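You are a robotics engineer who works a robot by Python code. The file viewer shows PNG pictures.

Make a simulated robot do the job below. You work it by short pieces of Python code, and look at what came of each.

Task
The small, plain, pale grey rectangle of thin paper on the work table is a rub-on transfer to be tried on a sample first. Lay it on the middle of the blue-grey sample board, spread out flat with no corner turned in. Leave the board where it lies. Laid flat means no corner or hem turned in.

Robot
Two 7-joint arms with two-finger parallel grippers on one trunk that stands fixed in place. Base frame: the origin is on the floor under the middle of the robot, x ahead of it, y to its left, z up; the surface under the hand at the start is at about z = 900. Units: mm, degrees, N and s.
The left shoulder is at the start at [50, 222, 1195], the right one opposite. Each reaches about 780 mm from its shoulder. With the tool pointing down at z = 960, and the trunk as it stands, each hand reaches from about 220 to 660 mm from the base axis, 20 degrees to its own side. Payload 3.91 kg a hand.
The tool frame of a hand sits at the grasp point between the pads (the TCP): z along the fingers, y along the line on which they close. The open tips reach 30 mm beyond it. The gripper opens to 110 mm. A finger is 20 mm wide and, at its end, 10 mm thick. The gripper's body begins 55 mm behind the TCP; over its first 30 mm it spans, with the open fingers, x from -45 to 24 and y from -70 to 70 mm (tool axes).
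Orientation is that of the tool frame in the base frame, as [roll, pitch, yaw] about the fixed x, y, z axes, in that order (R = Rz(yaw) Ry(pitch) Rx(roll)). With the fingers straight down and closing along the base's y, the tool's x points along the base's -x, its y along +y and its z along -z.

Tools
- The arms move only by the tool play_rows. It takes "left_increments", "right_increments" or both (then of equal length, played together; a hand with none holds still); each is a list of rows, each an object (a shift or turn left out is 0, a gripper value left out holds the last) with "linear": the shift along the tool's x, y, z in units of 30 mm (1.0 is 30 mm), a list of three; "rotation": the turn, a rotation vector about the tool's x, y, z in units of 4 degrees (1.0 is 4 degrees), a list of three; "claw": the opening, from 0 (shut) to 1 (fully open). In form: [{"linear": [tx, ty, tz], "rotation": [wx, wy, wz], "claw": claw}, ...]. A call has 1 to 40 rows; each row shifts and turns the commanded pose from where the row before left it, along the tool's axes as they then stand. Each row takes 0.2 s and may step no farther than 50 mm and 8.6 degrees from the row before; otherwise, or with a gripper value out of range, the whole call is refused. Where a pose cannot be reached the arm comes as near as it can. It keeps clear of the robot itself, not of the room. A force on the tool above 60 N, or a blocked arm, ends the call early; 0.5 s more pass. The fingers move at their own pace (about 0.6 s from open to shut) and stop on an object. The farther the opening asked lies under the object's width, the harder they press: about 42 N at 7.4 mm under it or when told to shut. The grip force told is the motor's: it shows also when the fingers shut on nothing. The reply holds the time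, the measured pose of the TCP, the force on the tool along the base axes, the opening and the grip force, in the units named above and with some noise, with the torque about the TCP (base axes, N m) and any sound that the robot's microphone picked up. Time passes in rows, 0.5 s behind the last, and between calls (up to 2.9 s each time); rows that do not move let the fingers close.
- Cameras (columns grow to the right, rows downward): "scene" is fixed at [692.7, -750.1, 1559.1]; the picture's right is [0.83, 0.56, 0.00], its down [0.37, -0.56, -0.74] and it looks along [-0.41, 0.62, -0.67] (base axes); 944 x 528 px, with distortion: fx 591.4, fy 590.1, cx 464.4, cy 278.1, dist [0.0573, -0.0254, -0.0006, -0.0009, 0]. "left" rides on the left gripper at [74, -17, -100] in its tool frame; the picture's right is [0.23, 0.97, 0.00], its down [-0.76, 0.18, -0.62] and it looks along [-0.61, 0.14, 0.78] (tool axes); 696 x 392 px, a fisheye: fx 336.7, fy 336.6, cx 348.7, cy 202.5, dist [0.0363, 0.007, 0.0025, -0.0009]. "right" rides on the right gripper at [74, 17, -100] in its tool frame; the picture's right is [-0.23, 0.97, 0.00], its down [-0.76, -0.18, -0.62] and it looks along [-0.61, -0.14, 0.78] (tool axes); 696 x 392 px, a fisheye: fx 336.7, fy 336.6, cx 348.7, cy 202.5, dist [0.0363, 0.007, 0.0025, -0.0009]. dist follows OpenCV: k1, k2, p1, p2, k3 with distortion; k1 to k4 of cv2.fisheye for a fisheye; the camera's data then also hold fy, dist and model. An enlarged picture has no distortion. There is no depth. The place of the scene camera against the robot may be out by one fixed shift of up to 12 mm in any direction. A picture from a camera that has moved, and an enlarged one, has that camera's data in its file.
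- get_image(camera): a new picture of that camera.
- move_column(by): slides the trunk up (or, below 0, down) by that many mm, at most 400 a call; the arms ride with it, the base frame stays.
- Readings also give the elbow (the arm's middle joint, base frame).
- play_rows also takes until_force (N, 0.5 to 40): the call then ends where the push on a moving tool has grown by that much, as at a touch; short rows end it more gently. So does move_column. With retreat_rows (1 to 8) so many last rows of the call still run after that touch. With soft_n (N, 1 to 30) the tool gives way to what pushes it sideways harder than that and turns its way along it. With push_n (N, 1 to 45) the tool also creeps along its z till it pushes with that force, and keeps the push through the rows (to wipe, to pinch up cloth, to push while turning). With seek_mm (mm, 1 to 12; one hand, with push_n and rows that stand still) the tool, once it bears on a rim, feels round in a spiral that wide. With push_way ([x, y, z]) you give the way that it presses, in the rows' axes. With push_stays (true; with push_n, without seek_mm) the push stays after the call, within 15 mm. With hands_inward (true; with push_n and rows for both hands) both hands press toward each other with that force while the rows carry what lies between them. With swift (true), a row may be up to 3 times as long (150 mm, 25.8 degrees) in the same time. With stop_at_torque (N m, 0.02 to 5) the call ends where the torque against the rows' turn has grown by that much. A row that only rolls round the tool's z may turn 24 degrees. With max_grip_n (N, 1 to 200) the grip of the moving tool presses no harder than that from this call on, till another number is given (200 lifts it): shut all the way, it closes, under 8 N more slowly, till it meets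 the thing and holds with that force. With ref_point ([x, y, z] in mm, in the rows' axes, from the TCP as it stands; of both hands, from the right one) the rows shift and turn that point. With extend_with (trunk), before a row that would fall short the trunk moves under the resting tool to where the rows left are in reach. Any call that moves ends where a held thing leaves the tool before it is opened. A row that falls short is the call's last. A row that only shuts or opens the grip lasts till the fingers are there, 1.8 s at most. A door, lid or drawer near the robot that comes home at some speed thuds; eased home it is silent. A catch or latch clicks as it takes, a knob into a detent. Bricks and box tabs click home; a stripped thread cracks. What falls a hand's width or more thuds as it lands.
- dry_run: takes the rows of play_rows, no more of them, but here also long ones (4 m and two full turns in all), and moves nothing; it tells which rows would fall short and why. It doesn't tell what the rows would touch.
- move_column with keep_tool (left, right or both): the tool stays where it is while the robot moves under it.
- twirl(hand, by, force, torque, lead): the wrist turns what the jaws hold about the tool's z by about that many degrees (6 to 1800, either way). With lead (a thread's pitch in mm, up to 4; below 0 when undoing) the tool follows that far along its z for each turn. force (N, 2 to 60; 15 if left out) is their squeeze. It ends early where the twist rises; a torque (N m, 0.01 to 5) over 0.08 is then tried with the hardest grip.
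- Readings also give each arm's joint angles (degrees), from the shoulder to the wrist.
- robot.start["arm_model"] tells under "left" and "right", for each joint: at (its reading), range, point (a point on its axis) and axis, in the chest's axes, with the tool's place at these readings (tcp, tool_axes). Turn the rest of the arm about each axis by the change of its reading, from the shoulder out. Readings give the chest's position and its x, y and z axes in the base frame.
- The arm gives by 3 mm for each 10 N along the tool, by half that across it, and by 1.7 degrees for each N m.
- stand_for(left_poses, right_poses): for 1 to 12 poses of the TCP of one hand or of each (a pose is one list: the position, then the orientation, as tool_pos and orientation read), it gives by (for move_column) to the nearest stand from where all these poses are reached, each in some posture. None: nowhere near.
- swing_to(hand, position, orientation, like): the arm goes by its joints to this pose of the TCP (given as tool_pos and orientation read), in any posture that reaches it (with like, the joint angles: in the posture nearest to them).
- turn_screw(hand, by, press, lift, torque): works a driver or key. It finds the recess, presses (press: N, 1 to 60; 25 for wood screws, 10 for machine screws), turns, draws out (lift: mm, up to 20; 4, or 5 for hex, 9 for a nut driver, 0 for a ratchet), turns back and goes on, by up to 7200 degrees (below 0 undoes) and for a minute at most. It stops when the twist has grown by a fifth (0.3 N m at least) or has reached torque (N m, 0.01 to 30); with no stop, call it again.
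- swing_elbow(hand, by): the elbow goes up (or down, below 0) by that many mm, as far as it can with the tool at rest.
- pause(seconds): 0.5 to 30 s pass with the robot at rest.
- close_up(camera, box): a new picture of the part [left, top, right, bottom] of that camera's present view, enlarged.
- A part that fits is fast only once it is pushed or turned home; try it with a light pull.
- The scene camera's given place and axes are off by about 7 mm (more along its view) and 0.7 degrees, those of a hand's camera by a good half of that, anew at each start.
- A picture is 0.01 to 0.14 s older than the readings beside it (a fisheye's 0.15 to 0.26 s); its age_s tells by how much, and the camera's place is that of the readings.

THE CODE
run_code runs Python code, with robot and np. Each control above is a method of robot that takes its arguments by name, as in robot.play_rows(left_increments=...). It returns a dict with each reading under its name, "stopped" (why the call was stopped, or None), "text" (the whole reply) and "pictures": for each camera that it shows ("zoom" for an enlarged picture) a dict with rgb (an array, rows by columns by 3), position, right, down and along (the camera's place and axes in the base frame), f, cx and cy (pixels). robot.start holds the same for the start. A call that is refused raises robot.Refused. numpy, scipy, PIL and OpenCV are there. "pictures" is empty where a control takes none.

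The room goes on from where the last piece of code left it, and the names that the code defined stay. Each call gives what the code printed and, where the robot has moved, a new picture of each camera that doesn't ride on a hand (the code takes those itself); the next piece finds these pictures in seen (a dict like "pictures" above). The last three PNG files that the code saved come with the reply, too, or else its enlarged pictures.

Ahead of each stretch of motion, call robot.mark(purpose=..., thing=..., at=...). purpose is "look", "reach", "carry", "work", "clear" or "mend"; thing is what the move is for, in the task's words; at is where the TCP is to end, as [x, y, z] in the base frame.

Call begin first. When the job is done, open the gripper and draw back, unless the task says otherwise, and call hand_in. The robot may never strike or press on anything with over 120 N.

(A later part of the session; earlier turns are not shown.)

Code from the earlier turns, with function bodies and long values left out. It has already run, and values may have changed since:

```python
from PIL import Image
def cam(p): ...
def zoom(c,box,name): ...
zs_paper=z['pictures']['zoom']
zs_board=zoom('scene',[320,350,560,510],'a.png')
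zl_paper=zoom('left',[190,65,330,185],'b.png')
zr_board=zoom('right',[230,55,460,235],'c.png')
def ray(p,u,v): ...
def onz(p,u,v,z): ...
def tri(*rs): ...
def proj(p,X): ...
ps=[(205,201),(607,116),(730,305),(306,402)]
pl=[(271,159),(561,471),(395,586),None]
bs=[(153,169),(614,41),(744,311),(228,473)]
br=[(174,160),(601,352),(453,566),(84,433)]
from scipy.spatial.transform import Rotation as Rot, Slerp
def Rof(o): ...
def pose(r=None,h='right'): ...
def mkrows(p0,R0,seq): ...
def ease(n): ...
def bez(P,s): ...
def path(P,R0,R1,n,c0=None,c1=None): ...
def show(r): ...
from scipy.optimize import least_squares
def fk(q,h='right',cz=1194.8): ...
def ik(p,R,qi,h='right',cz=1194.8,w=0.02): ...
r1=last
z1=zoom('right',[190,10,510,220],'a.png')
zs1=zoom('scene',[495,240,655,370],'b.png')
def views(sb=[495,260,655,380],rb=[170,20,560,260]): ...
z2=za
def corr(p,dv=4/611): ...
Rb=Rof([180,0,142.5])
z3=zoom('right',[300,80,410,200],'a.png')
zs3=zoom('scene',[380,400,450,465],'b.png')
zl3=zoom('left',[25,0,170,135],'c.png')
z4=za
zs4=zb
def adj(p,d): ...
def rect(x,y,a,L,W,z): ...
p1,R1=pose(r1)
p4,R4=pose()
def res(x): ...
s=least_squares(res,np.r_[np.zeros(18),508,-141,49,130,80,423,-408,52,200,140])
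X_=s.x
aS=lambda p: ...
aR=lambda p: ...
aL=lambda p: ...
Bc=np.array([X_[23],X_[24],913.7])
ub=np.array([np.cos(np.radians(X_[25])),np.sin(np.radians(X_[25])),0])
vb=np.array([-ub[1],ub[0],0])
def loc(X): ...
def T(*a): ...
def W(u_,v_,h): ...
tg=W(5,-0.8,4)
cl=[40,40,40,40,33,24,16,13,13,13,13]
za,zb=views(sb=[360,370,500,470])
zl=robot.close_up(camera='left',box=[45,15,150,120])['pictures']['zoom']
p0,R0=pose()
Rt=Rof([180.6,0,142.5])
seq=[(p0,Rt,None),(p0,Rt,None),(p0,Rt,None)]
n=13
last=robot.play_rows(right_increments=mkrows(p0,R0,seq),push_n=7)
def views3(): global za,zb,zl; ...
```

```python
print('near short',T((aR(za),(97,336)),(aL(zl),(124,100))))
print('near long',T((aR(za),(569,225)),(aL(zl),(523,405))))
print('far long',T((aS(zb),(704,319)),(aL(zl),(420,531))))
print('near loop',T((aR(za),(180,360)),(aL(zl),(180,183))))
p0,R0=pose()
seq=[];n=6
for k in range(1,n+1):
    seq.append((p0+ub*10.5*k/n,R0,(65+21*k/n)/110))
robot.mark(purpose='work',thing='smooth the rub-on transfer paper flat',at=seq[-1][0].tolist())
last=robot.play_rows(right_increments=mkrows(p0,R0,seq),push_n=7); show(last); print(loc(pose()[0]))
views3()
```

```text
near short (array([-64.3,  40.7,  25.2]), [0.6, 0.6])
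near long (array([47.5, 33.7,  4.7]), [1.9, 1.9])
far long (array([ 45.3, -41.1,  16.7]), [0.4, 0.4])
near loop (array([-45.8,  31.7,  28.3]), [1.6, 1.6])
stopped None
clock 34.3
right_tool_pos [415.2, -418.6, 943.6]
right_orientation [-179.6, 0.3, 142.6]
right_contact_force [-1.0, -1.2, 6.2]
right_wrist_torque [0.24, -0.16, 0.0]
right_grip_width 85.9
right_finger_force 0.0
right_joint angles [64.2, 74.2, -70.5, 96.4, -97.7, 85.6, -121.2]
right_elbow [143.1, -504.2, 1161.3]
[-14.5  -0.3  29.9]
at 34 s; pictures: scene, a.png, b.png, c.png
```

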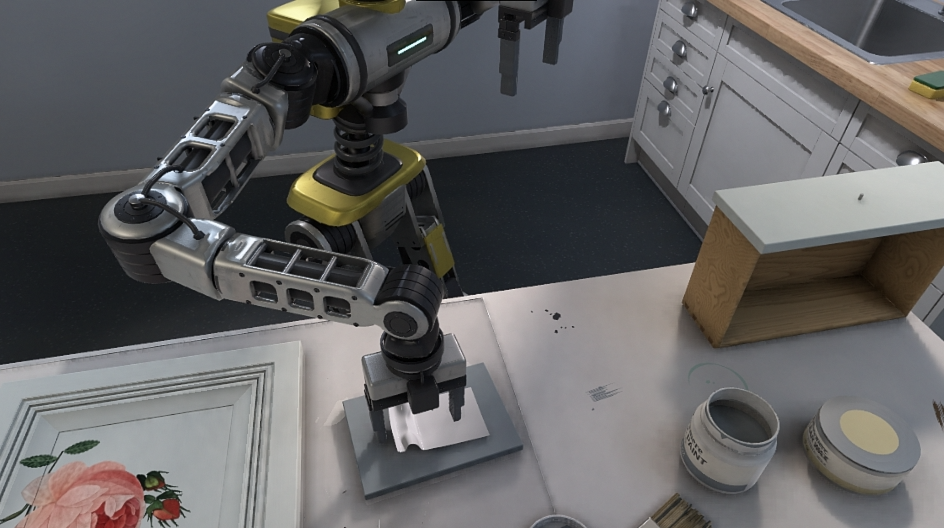

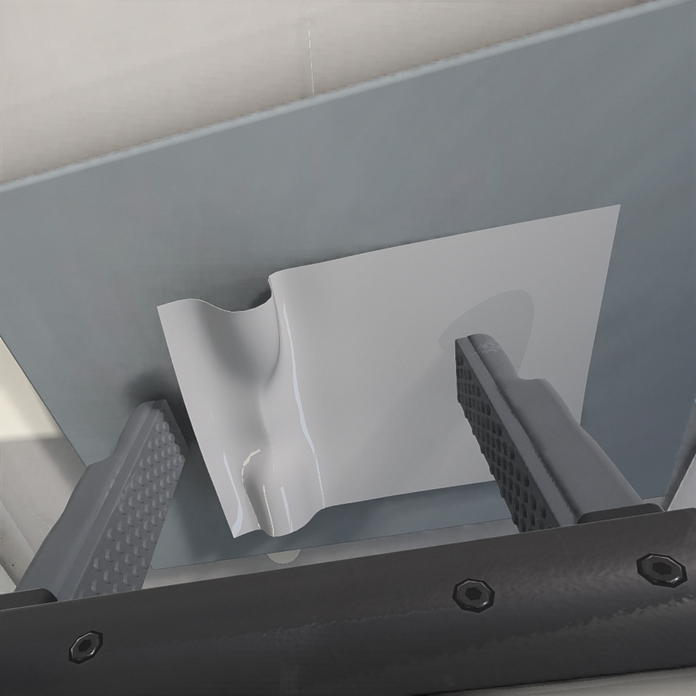

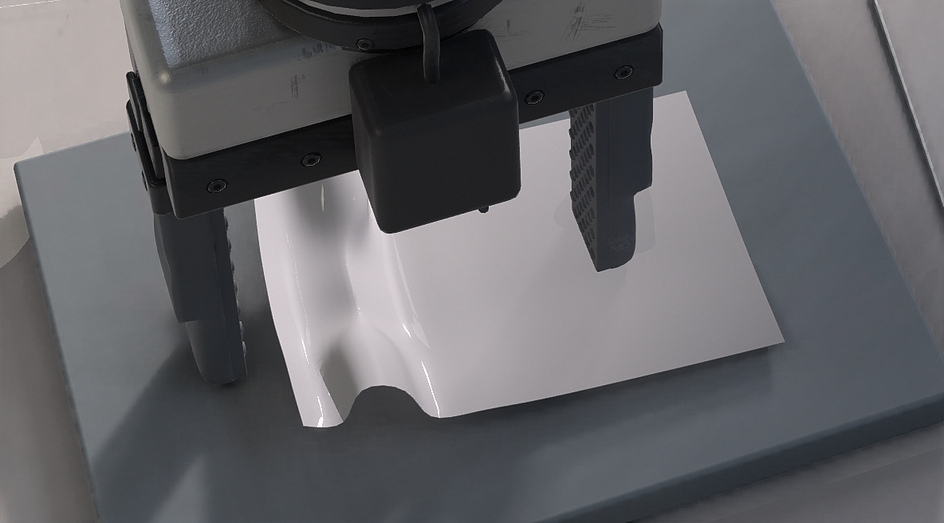

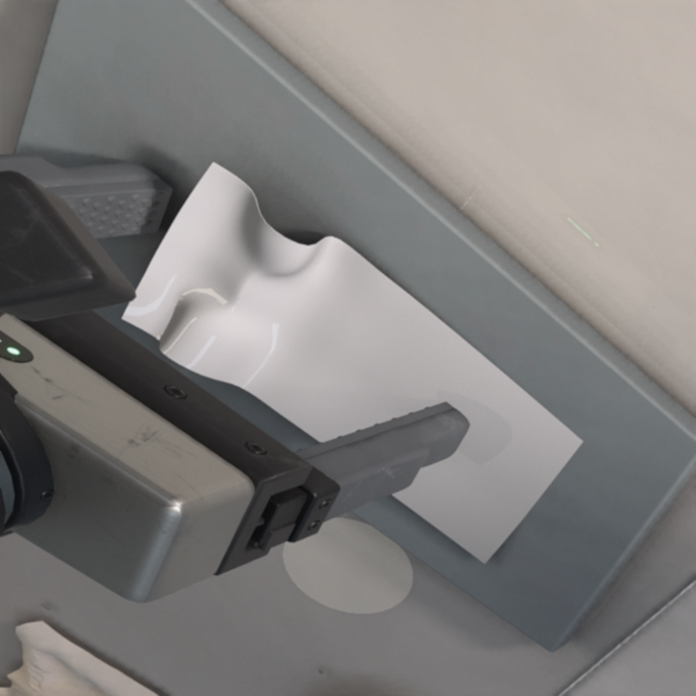

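```python
print('near short',T((aR(za),(157,306)),(aL(zl),(214,162))))
print('far short',T((aR(za),(233,537)),(aL(zl),(122,319)),(aS(zb),(303,425))))
print('near long',T((aR(za),(620,205)),(aL(zl),(583,441)),(aS(zb),(686,91))))
print('far long',T((aS(zb),(785,343)),(aL(zl),(486,563))))
print('near loop',T((aR(za),(236,311)),(aL(zl),(283,238))))
print('near foot',T((aR(za),(272,272)),(aL(zl),(329,236))))
print('far loop',T((aR(za),(278,536)),(aS(zb),(378,385))))
print('far foot',T((aR(za),(326,507)),(aS(zb),(440,417)),(aL(zl),(243,387))))
z5=zoom('right',[235,70,385,225],'a.png')
zs5=zoom('scene',[380,395,450,460],'b.png')
zl5=zoom('left',[58,28,108,78],'c.png')
```

```text
near short (array([-40.9,  43.3,  24.8]), [0.6, 0.6])
far short (array([-51.1, -38.7,  19.5]), [1.4, 1.4, 0.3])
near long (array([67.9, 33.9,  1.3]), [1.0, 0.6, 0.6])
far long (array([ 63.9, -46.3,   4.5]), [0.2, 0.2])
near loop (array([-22.3,  36.8,  23.6]), [1.8, 1.8])
near foot (array([-15.1,  41.9,  14.7]), [0.3, 0.3])
far loop (array([-33.5, -36.2,  23. ]), [0.6, 0.6])
far foot (array([-20.1, -40.7,   9.7]), [1.6, 0.3, 1.7])
a.png 4.16 times; it has an f, cx and cy of its own {'position': array([ 367.8, -360.4, 1043.5]), 'right': array([ 0.8,  0.6, -0. ]), 'down': array([ 0.5, -0.6,  0.6]), 'along': array([ 0.4, -0.5, -0.8]), 'f': 1399.7, 'cx': 525.5, 'cy': 598.9, 'age_s': 0.19} (696, 696, 3)
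b.png 8.09 times; it has an f, cx and cy of its own {'position': array([ 692.7, -750.1, 1559.1]), 'right': array([0.8, 0.6, 0. ]), 'down': array([ 0.4, -0.6, -0.7]), 'along': array([-0.4,  0.6, -0.7]), 'f': 4787.1, 'cx': 869.9, 'cy': -945.6, 'age_s': 0.058} (523, 944, 3)
c.png 5.81 times; it has an f, cx and cy of its own {'position': array([ 266. ,  -47.2, 1339.6]), 'right': array([-0.2,  1. , -0. ]), 'down': array([0.8, 0.2, 0.6]), 'along': array([ 0.6,  0.1, -0.8]), 'f': 1957.1, 'cx': 2432.4, 'cy': 1526.9, 'age_s': 0.205} (696, 696, 3)
at 34 s; pictures: a.png, b.png, c.png
```

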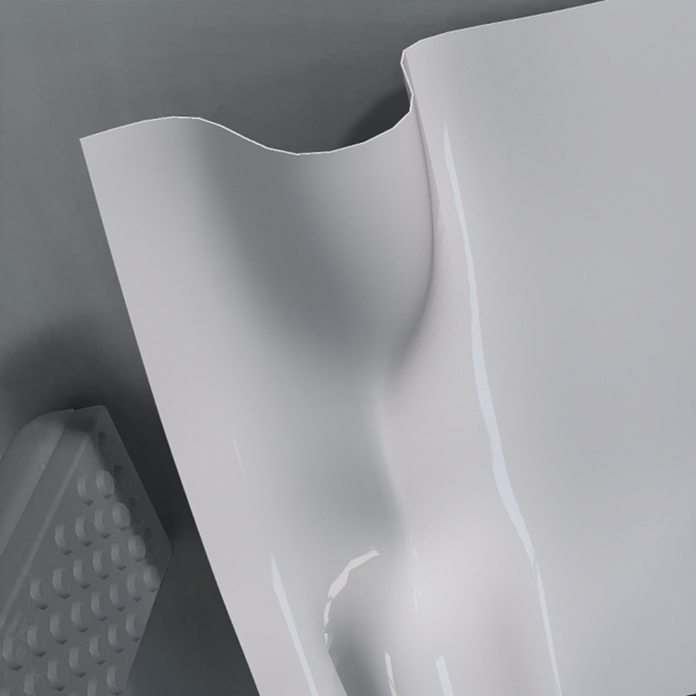

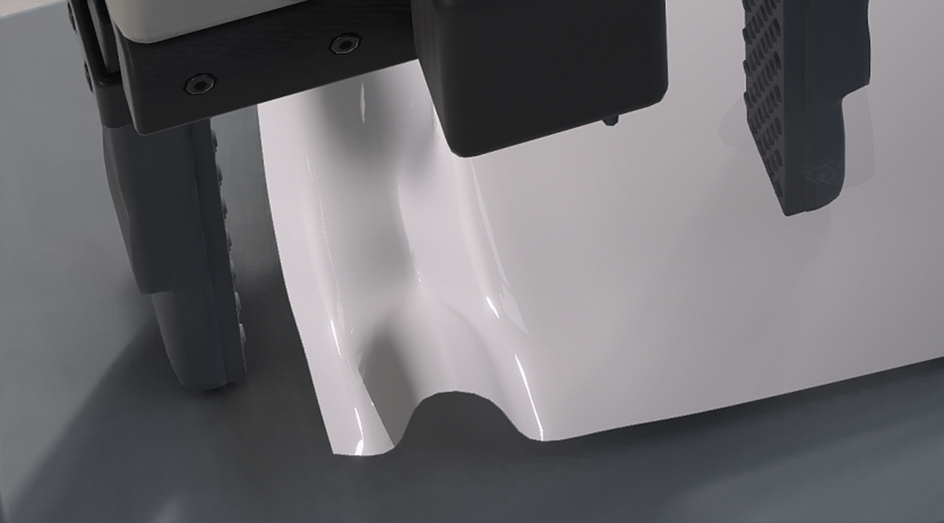

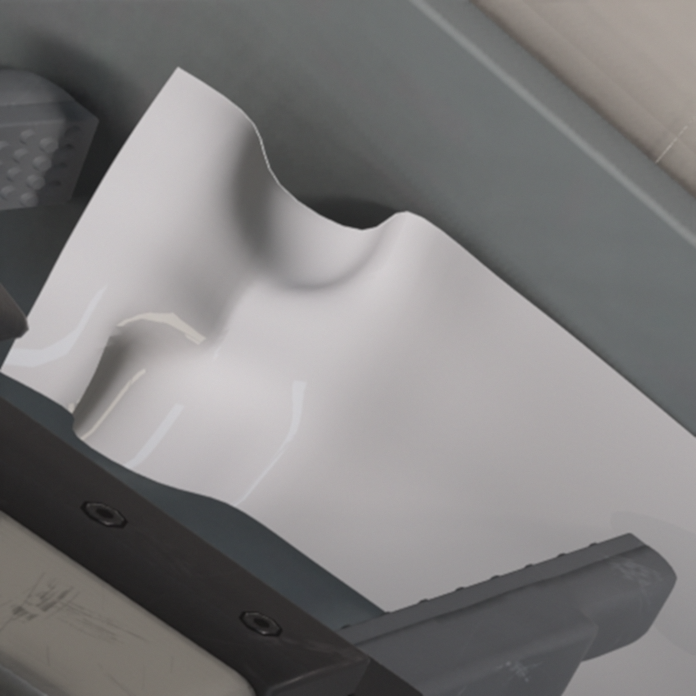

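```python
import os
print(os.cpu_count())
def dens(P,n=400):
    P=np.array(P,float); d=np.r_[0,np.cumsum(np.linalg.norm(np.diff(P,axis=0),axis=1))]; t=np.linspace(0,d[-1],n)
    return np.c_[np.interp(t,d,P[:,0]),np.interp(t,d,P[:,1])]
def curve(pa,A,pb,B,n=60,step=5):
    A=dens(A,n);B=dens(B,n*3)
    ra=[ray(pa,*a) for a in A]; rb=[ray(pb,*b) for b in B]
    da=np.array([r[1] for r in ra]);db=np.array([r[1] for r in rb]);o=rb[0][0]-ra[0][0]
    N=np.cross(da[:,None],db[None]);N/=np.linalg.norm(N,axis=2,keepdims=True);D=N@o
    D=D-(D[0,0]+(D[-1,-1]-D[0,0])*np.linspace(0,1,n))[:,None]
    C=np.full(D.shape,1e9);C[0,0]=0;bk=np.zeros(D.shape,int)
    for i in range(1,n):
        for j in range(len(B)):
            ks=np.arange(max(0,j-12),j+1);c=C[i-1,ks]+0.01*(j-ks-3)**2;k=np.argmin(c);C[i,j]=c[k]+D[i,j]**2;bk[i,j]=ks[k]
    j=len(B)-1;out=[]
    for i in range(n-1,-1,-1):
        out.append(loc(tri(ra[i],rb[j])[0]));j=bk[i,j]
    out=np.array(out[::-1]); print(np.r_[out[::step],out[-1:]]); return out
print('near edge')
ne=curve(aR(z5),[(80,139),(130,123),(175,116),(205,119),(235,132),(268,148),(298,154),(335,151),(365,143),(395,128),(410,108),(413,90),(404,75),(402,55),(420,39),(450,32),(605,0)],
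 aL(zl5),[(178,68),(215,92),(245,112),(260,133),(268,165),(280,188),(305,208),(335,222),(363,229),(380,225),(395,214),(408,211),(425,218),(445,234),(560,325)])
print('short edge')
se=curve(aR(za),[(157,306),(170,355),(184,405),(200,455),(216,497),(233,537)],aL(zl5),[(178,68),(140,120),(103,180),(72,240),(45,295),(20,338),(0,372)],step=10)
print('far edge')
fe=curve(aS(zs5),[(333,453),(355,456),(378,455),(395,446),(405,428),(413,408),(428,396),(455,391),(480,395),(497,408),(512,426),(528,438),(545,441),(580,437)],
 aL(zl5),[(0,372),(25,387),(55,402),(72,415),(74,432),(85,445),(110,460),(140,475),(175,488),(210,497),(238,508),(270,532)])
```

```text
2
near edge
[[-40.8  43.3  25.3]
 [-36.8  43.1  23.8]
 [-33.   42.1  22.1]
 [-28.5  41.   25.2]
 [-24.6  39.4  27.4]
 [-21.1  37.5  24.9]
 [-23.5  25.9 -10.5]
 [-18.3  31.7  -2.6]
 [-15.5  37.4   4.4]
 [-11.   38.2   5.3]
 [ -6.4  37.4   3.8]
 [ -1.7  36.7   2.2]
 [  2.1  36.    0.8]]
short edge
[[-40.6  43.5  25.6]
 [-39.5  36.1  30.9]
 [-39.1  27.8  34.4]
 [-39.6  17.8  35.8]
 [-41.2   4.8  34.6]
 [-45.1 -14.4  28.9]
 [-50.2 -37.4  20.9]]
far edge
[[-51.4 -39.4  20.7]
 [-48.  -40.1  19.1]
 [-44.4 -40.1  18. ]
 [-41.4 -39.2  19.3]
 [-39.3 -37.8  22.2]
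 [-36.4 -37.4  24.8]
 [-32.8 -37.7  24.7]
 [-29.3 -38.2  22.9]
 [-26.8 -39.4  19.6]
 [-24.8 -40.8  15.4]
 [-22.  -41.5  11.7]
 [-18.3 -41.9  10.3]
 [-15.4 -42.3  10. ]]
at 34 s; pictures: none, as the robot has not moved
```

```python
p0,R0=pose()
R0c=Rof([180.85,0.2,142.6])
tg=W(-26,-28,32)
seq=path([p0,p0+[0,0,36],p0+[0,0,42],tg+[0,0,8],tg],R0c,Rb,8)
cl=[86,86,80,68,55,45,40,40]
seq=[(a,b,c/110) for (a,b,_),c in zip(seq,cl)]
robot.mark(purpose='reach',thing='far wave in the rub-on transfer paper',at=W(-26,-28,0).tolist())
last=robot.play_rows(right_increments=mkrows(p0-[0,0,2],R0c,seq)); show(last); print(loc(pose()[0]))
views3()
```

```text
stopped None
clock 36.3
right_tool_pos [429.9, -444.2, 973.5]
right_orientation [-179.9, 0.0, 142.5]
right_contact_force [0.1, -0.8, 0.3]
right_wrist_torque [0.03, -0.05, -0.02]
right_grip_width 54.3
right_finger_force 0.0
right_joint angles [67.5, 73.5, -68.0, 90.3, -96.3, 90.4, -126.9]
right_elbow [147.5, -500.9, 1164.3]
[-25.8 -27.6  59.8]
at 37 s; pictures: scene, a.png, b.png, c.png
```

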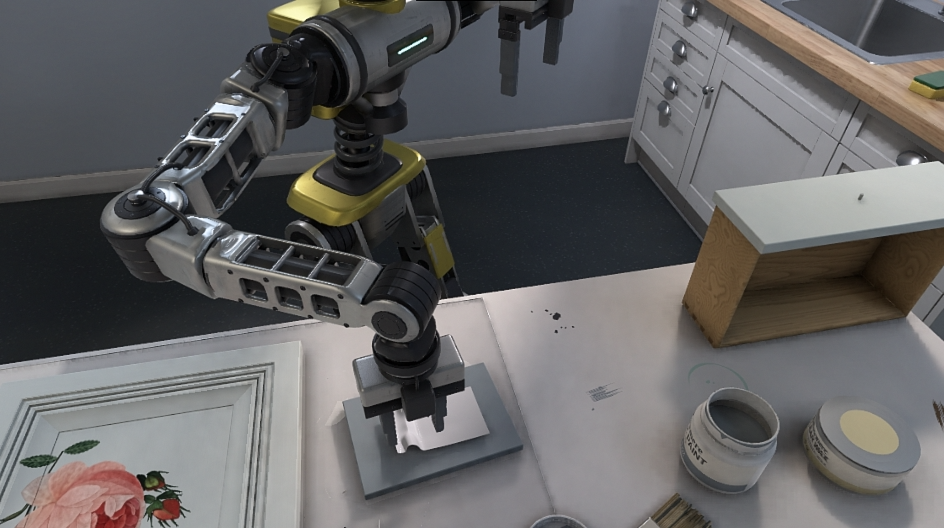

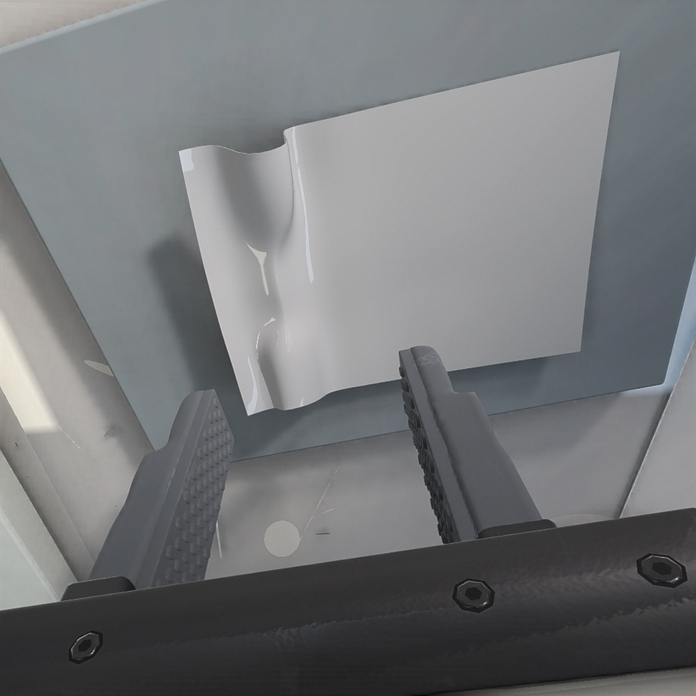

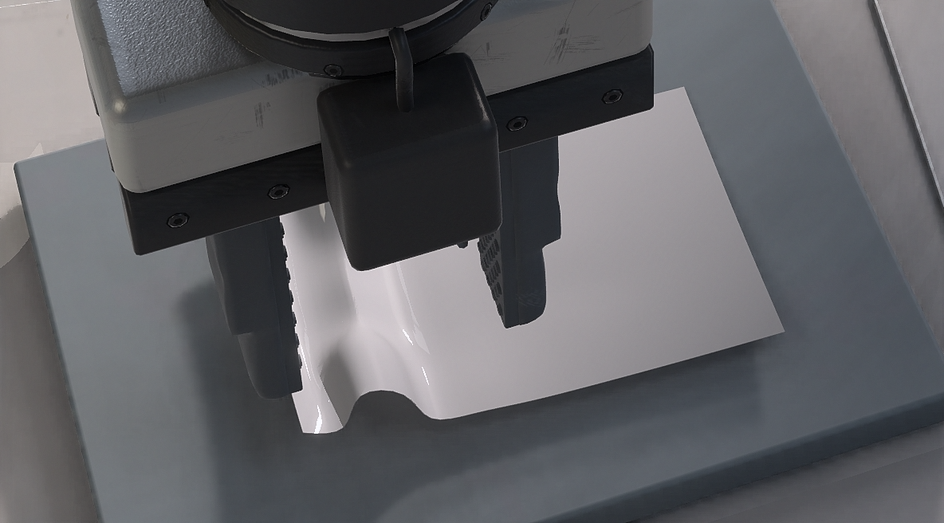

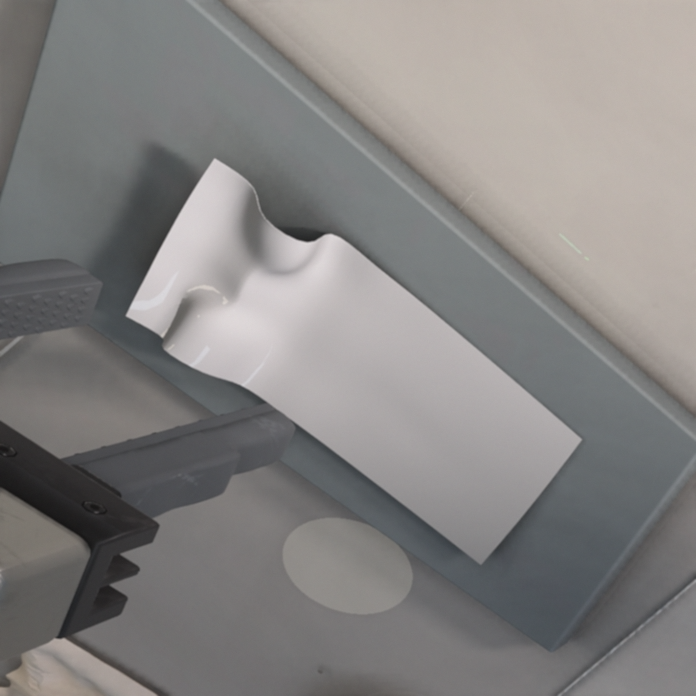

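```python
print('near short',T((aR(za),(178,151)),(aL(zl),(215,158))))
print('far short',T((aR(za),(247,415)),(aL(zl),(126,316)),(aS(zb),(302,432))))
print('near long',T((aR(za),(619,52)),(aL(zl),(582,440)),(aS(zb),(684,87))))
print('far long',T((aR(za),(581,351)),(aS(zb),(785,332)),(aL(zl),(481,564))))
print('near foot',T((aR(za),(288,128)),(aL(zl),(330,234))))
views3()
for o in (40,54.3):
    print(o,[proj(aR(za),pose()[0]+pose()[1].apply([10,s_*o/2,30])) for s_ in (-1,1)])
```

```text
near short (array([-45.8,  40.8,  15.9]), [0.8, 0.8])
far short (array([-52. , -38. ,  16.3]), [0.4, 0.8, 0.4])
near long (array([67. , 35.2,  0.5]), [0.2, 0.7, 0.6])
far long (array([ 63.9, -44.1,   6.3]), [0.4, 0.6, 0.9])
near foot (array([-18.5,  39.1,   6.4]), [1.2, 1.2])
40 [array([240.8, 380.3]), array([372.5, 352.8])]
54.3 [array([218.3, 385. ]), array([397.1, 347.7])]
at 37 s; pictures: a.png, b.png, c.png
```

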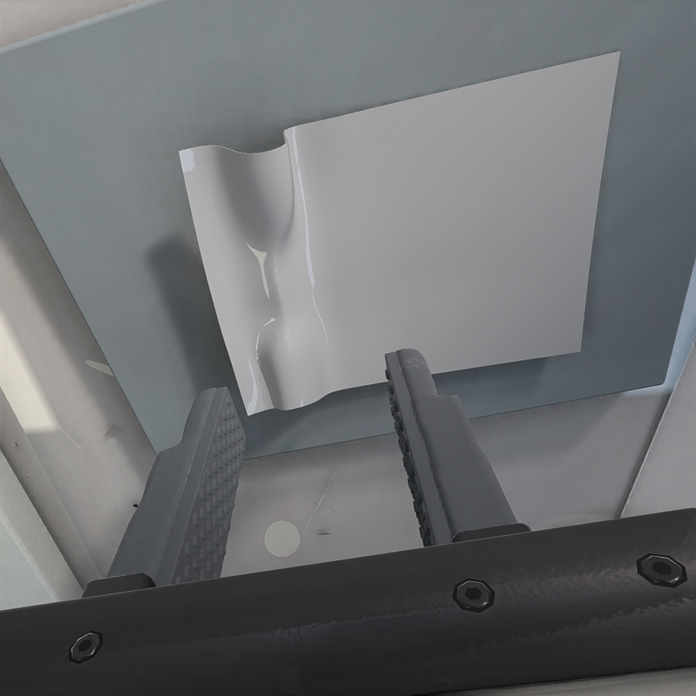

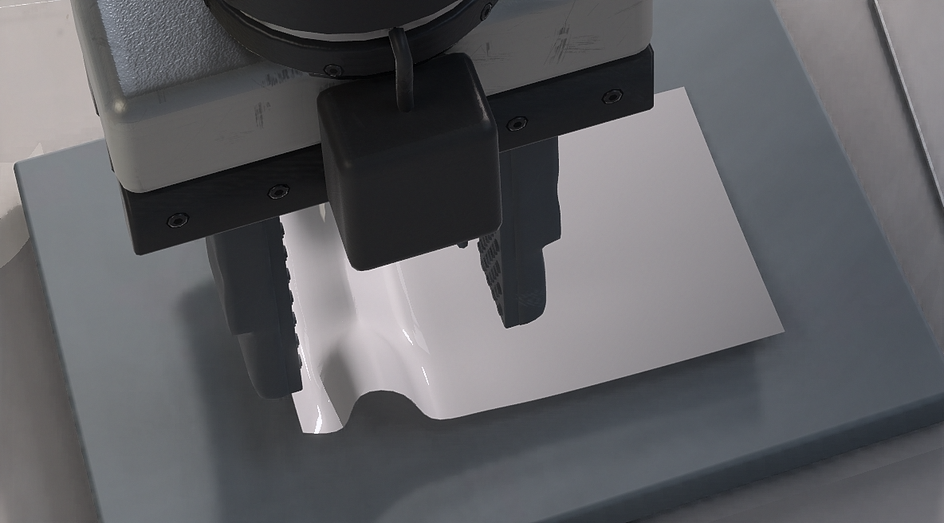

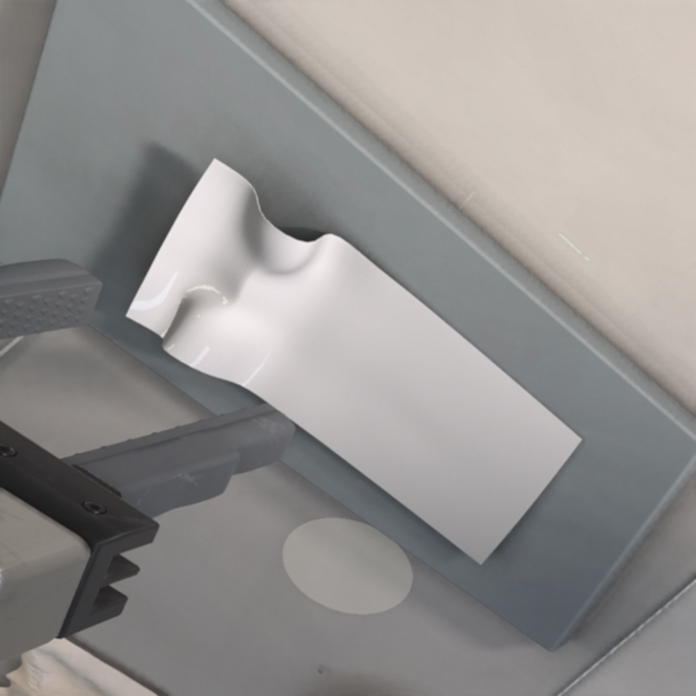

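```python
p0,R0=pose()
tg=W(-24.3,-28,14)
seq=[(p0+(tg-p0)*s,R0,40/110) for s in (0.2,0.45,0.72,1)]+[(tg-[0,0,d],R0,None) for d in (4,8,11,13,14.5,16,17.5,19)]
robot.mark(purpose='work',thing='smooth the rub-on transfer paper flat',at=W(-24.3,-28,0).tolist())
last=robot.play_rows(right_increments=mkrows(p0,R0,seq),until_force=4,max_grip_n=200); show(last); print(loc(pose()[0]))
views3()
```

```text
stopped stopped in row 12 (right hand): the force on the tool changed by as much as was asked; the commanded pose now lies on the row's line, as far along as the tool got
clock 39.7
right_tool_pos [431.2, -443.5, 943.6]
right_orientation [-179.8, 0.0, 142.5]
right_contact_force [0.3, 0.7, 0.1]
right_wrist_torque [0.03, 0.01, 0.0]
right_grip_width 38.9
right_finger_force 0.1
right_joint angles [64.3, 72.5, -69.2, 89.0, -97.5, 86.1, -127.1]
right_elbow [148.2, -499.3, 1155.9]
[-24.5 -28.2  29.9]
at 40 s; pictures: scene, a.png, b.png, c.png
```

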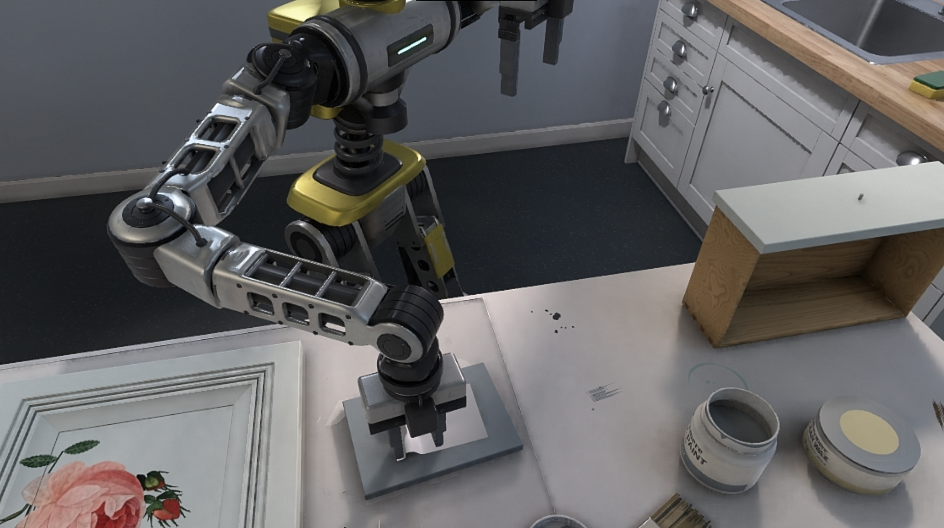

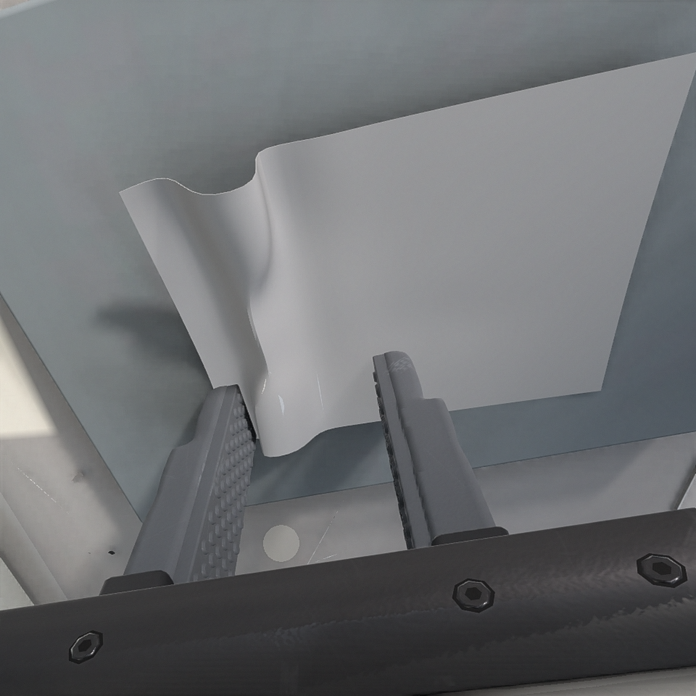

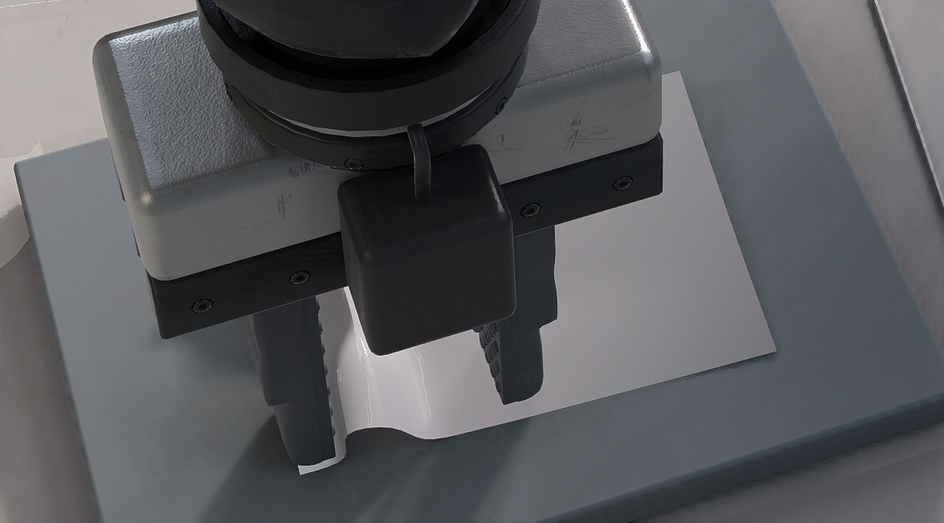

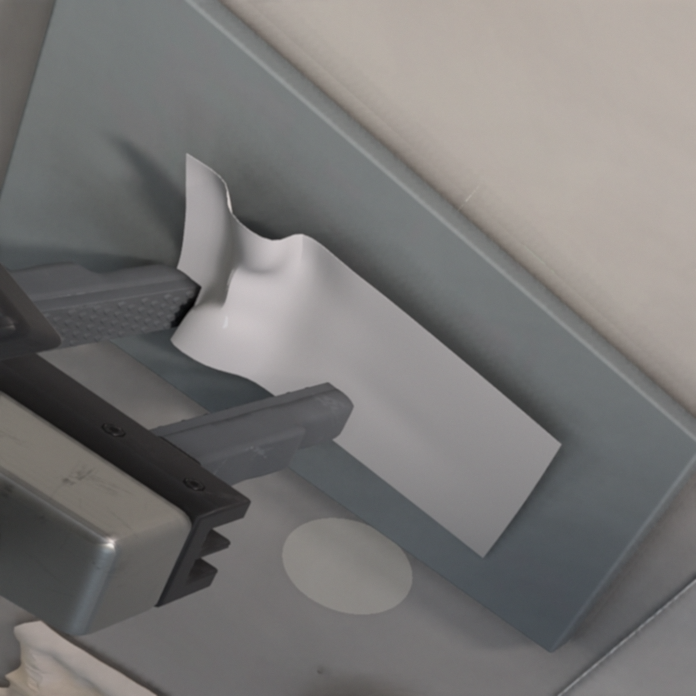

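```python
def share(r):
    F=np.array(r.get('right_mean force',r['right_contact_force']));Tq=np.array(r['right_wrist_torque'])
    d=(-Tq@vb-0.03*(F@ub))/max(F[2],1)*1000; dv=(Tq@ub-0.03*(F@vb))/max(F[2],1)*1000
    print('F(u,v,z)',round(F@ub,1),round(F@vb,1),F[2],'centre of pressure u',round(d,1),'v',round(dv,1)); return d
last=robot.play_rows(right_increments=[{'rotation':[-0.15/4,0,0]}]+[{}]*4,push_n=15); d=share(last); print(last['right_orientation'],loc(pose()[0]))
if abs(d)<12:
    rows=[{'claw':c/110,'linear':[0,-1.5/30,0]} for c in (43,47,51)]+[{}]*3
    last=robot.play_rows(right_increments=rows,push_n=15); show(last); share(last); print(loc(pose()[0]))
views3()
```

```text
F(u,v,z) -0.9 1.2 14.8 centre of pressure u -4.4 v 5.6
[-180.0, 0.2, 142.4] [-24.2 -28.5  29.7]
stopped None
clock 42.5
right_tool_pos [432.1, -445.7, 942.8]
right_orientation [179.9, 0.0, 142.4]
right_contact_force [2.1, 4.1, 15.7]
right_wrist_torque [-0.25, 0.26, -0.06]
right_grip_width 50.0
right_finger_force 0.1
right_joint angles [63.9, 72.7, -69.0, 88.6, -97.3, 85.6, -127.6]
right_elbow [145.1, -500.3, 1154.7]
F(u,v,z) 3.4 -0.2 14.82 centre of pressure u -31.0 v 4.0
[-25.7 -30.3  29.1]
at 43 s; pictures: scene, a.png, b.png, c.png
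```

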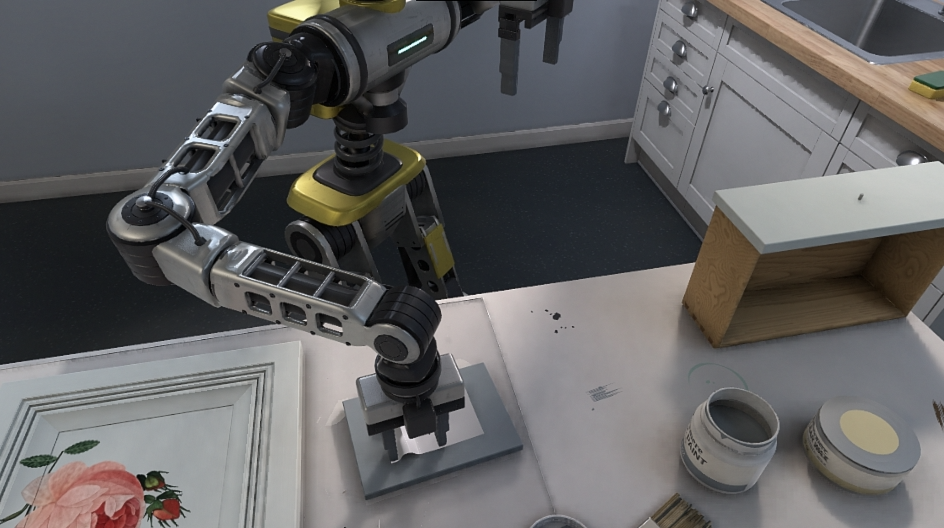

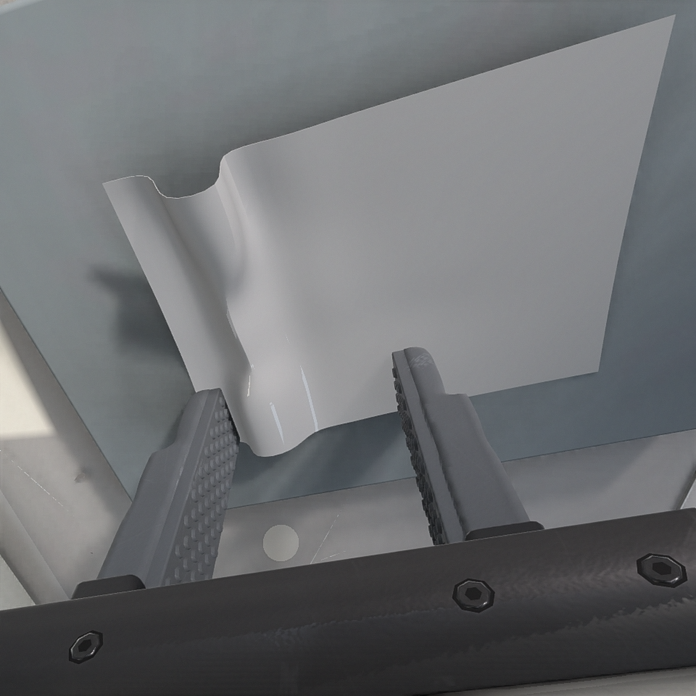

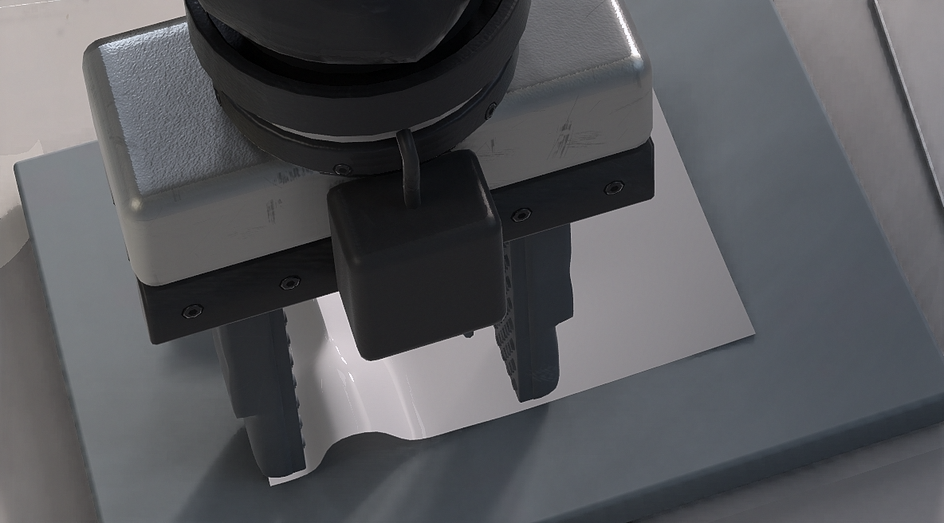

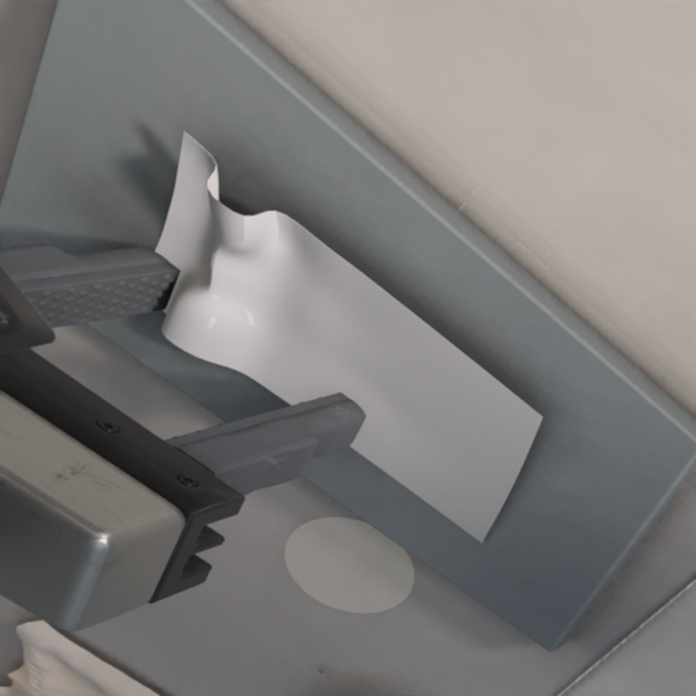

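```python
robot.mark(purpose='work',thing='smooth the rub-on transfer paper flat',at=pose()[0].tolist())
last=robot.play_rows(right_increments=[{'rotation':[0.2/4,0,0],'linear':[0,2.5/30,0]}]+[{}]*2,push_n=15); d=share(last); print(last['right_orientation'],loc(pose()[0]))
if abs(d)<13:
    last=robot.play_rows(right_increments=[{'claw':55/110}]+[{}]*2,push_n=15); show(last); share(last); print(loc(pose()[0]))
views3()
```

```text
F(u,v,z) -2.2 0.4 15.05 centre of pressure u 11.4 v 5.4
[180.0, 0.4, 142.2] [-25.4 -30.2  29.1]
stopped None
clock 48.3
right_tool_pos [432.1, -445.5, 942.2]
right_orientation [180.0, 0.2, 142.1]
right_contact_force [0.6, -0.5, 14.1]
right_wrist_torque [-0.12, 0.16, 0.01]
right_grip_width 55.2
right_finger_force 0.0
right_joint angles [63.9, 72.5, -68.9, 88.6, -97.5, 85.8, -127.1]
right_elbow [148.6, -499.0, 1152.7]
F(u,v,z) 0.1 -1.0 14.78 centre of pressure u -13.3 v 5.6
[-25.5 -30.1  28.5]
at 48 s; pictures: scene, a.png, b.png, c.png
```

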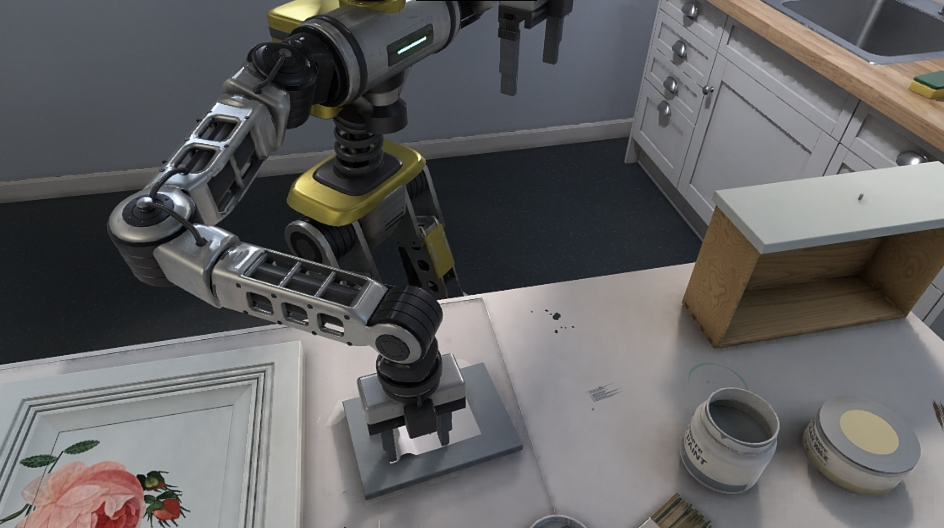

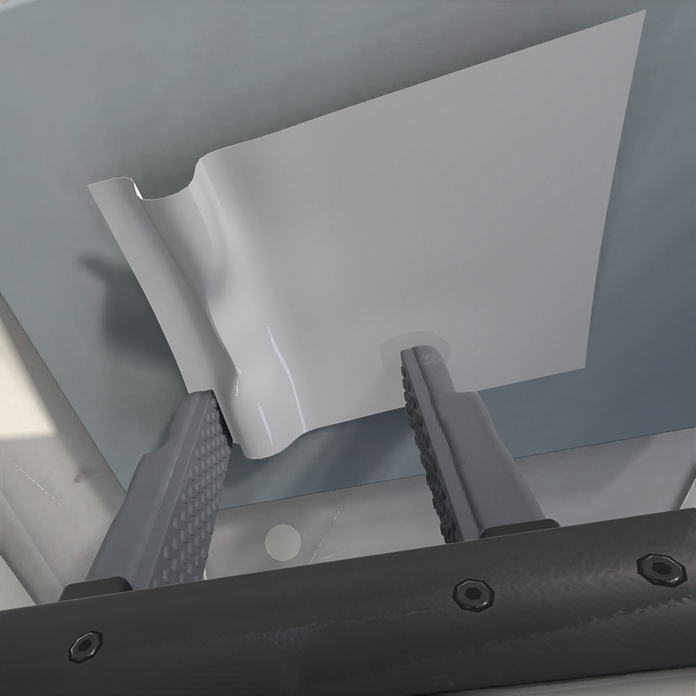

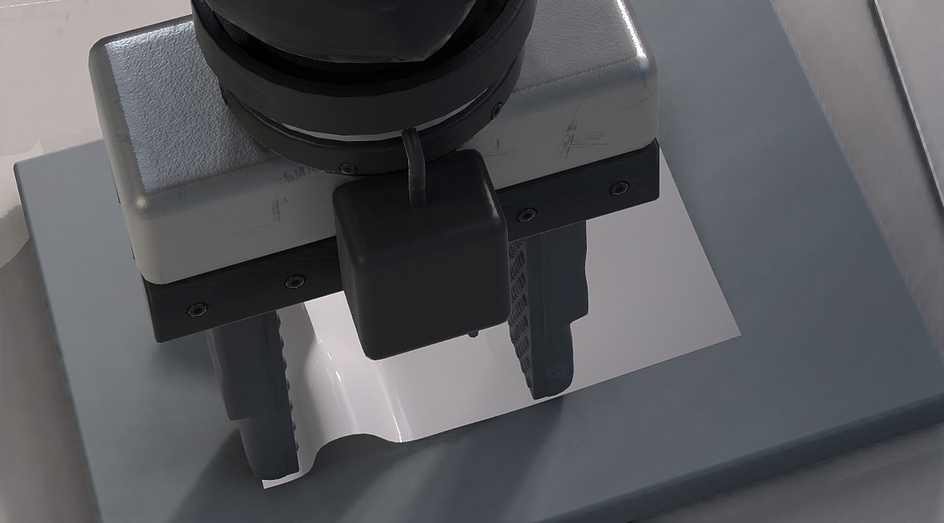

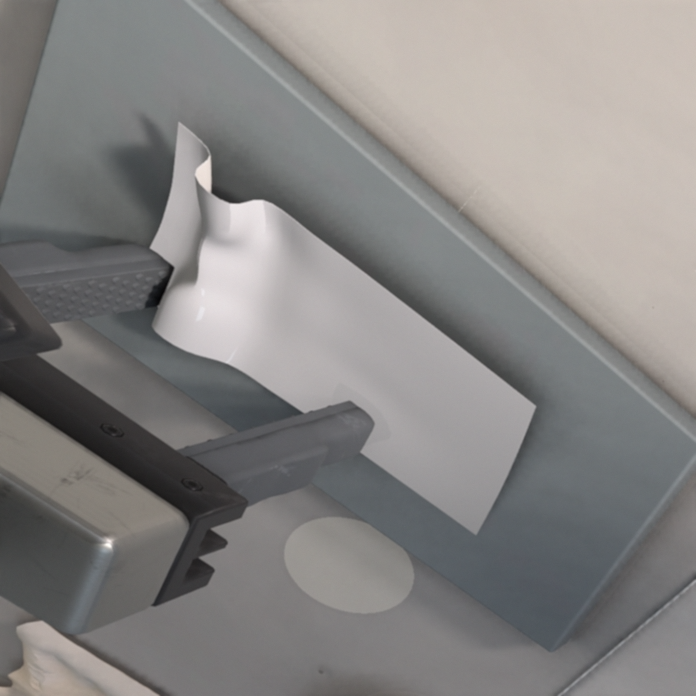

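```python
import shutil,importlib.util,scipy
print([(c,shutil.which(c)) for c in ('gcc','cc','clang','g++')],[(m,importlib.util.find_spec(m) is not None) for m in ('numba','matplotlib')],scipy.__version__,np.__version__)
print('near short',T((aR(za),(87,185)),(aL(zl),(178,122))))
print('near long',T((aR(za),(646,9)),(aL(zl),(536,407))))
print('far long',T((aR(za),(585,367)),(aS(zb),(741,335)),(aL(zl),(478,534))))
print('far short',loc(onz(aS(zb),263,489,914.2)))
t1=zoom('scene',[385,432,455,470],'a.png')
t2=zoom('right',[385,100,455,170],'b.png')
t3=zoom('right',[270,120,360,210],'c.png')
```

```text
[('gcc', None), ('cc', None), ('clang', None), ('g++', None)] [('numba', False), ('matplotlib', False)] 1.16.1 2.3.5
near short (array([-59.4,  38.6,  12.6]), [0.5, 0.5])
near long (array([52.4, 40.4, 11. ]), [0.5, 0.5])
far long (array([ 55.2, -38.3,   0.4]), [0.3, 0.4, 0.2])
far short [-62.6 -39.9   0.5]
a.png 13.55 times; it has an f, cx and cy of its own {'position': array([ 692.7, -750.1, 1559.1]), 'right': array([0.8, 0.6, 0. ]), 'down': array([ 0.4, -0.6, -0.7]), 'along': array([-0.4,  0.6, -0.7]), 'f': 8015.5, 'cx': 1070.1, 'cy': -2075.9, 'age_s': 0.039} (523, 944, 3)
b.png 7.71 times; it has an f, cx and cy of its own {'position': array([ 383.9, -387.3, 1042.5]), 'right': array([0.8, 0.6, 0. ]), 'down': array([ 0.5, -0.6,  0.6]), 'along': array([ 0.4, -0.5, -0.8]), 'f': 2596.4, 'cx': -228.1, 'cy': 893.1, 'age_s': 0.171} (696, 696, 3)
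c.png 7.47 times; it has an f, cx and cy of its own {'position': array([ 383.9, -387.3, 1042.5]), 'right': array([0.8, 0.6, 0. ]), 'down': array([ 0.5, -0.6,  0.6]), 'along': array([ 0.4, -0.5, -0.8]), 'f': 2516.7, 'cx': 609.3, 'cy': 638.5, 'age_s': 0.171} (696, 696, 3)
at 48 s; pictures: a.png, b.png, c.png
```

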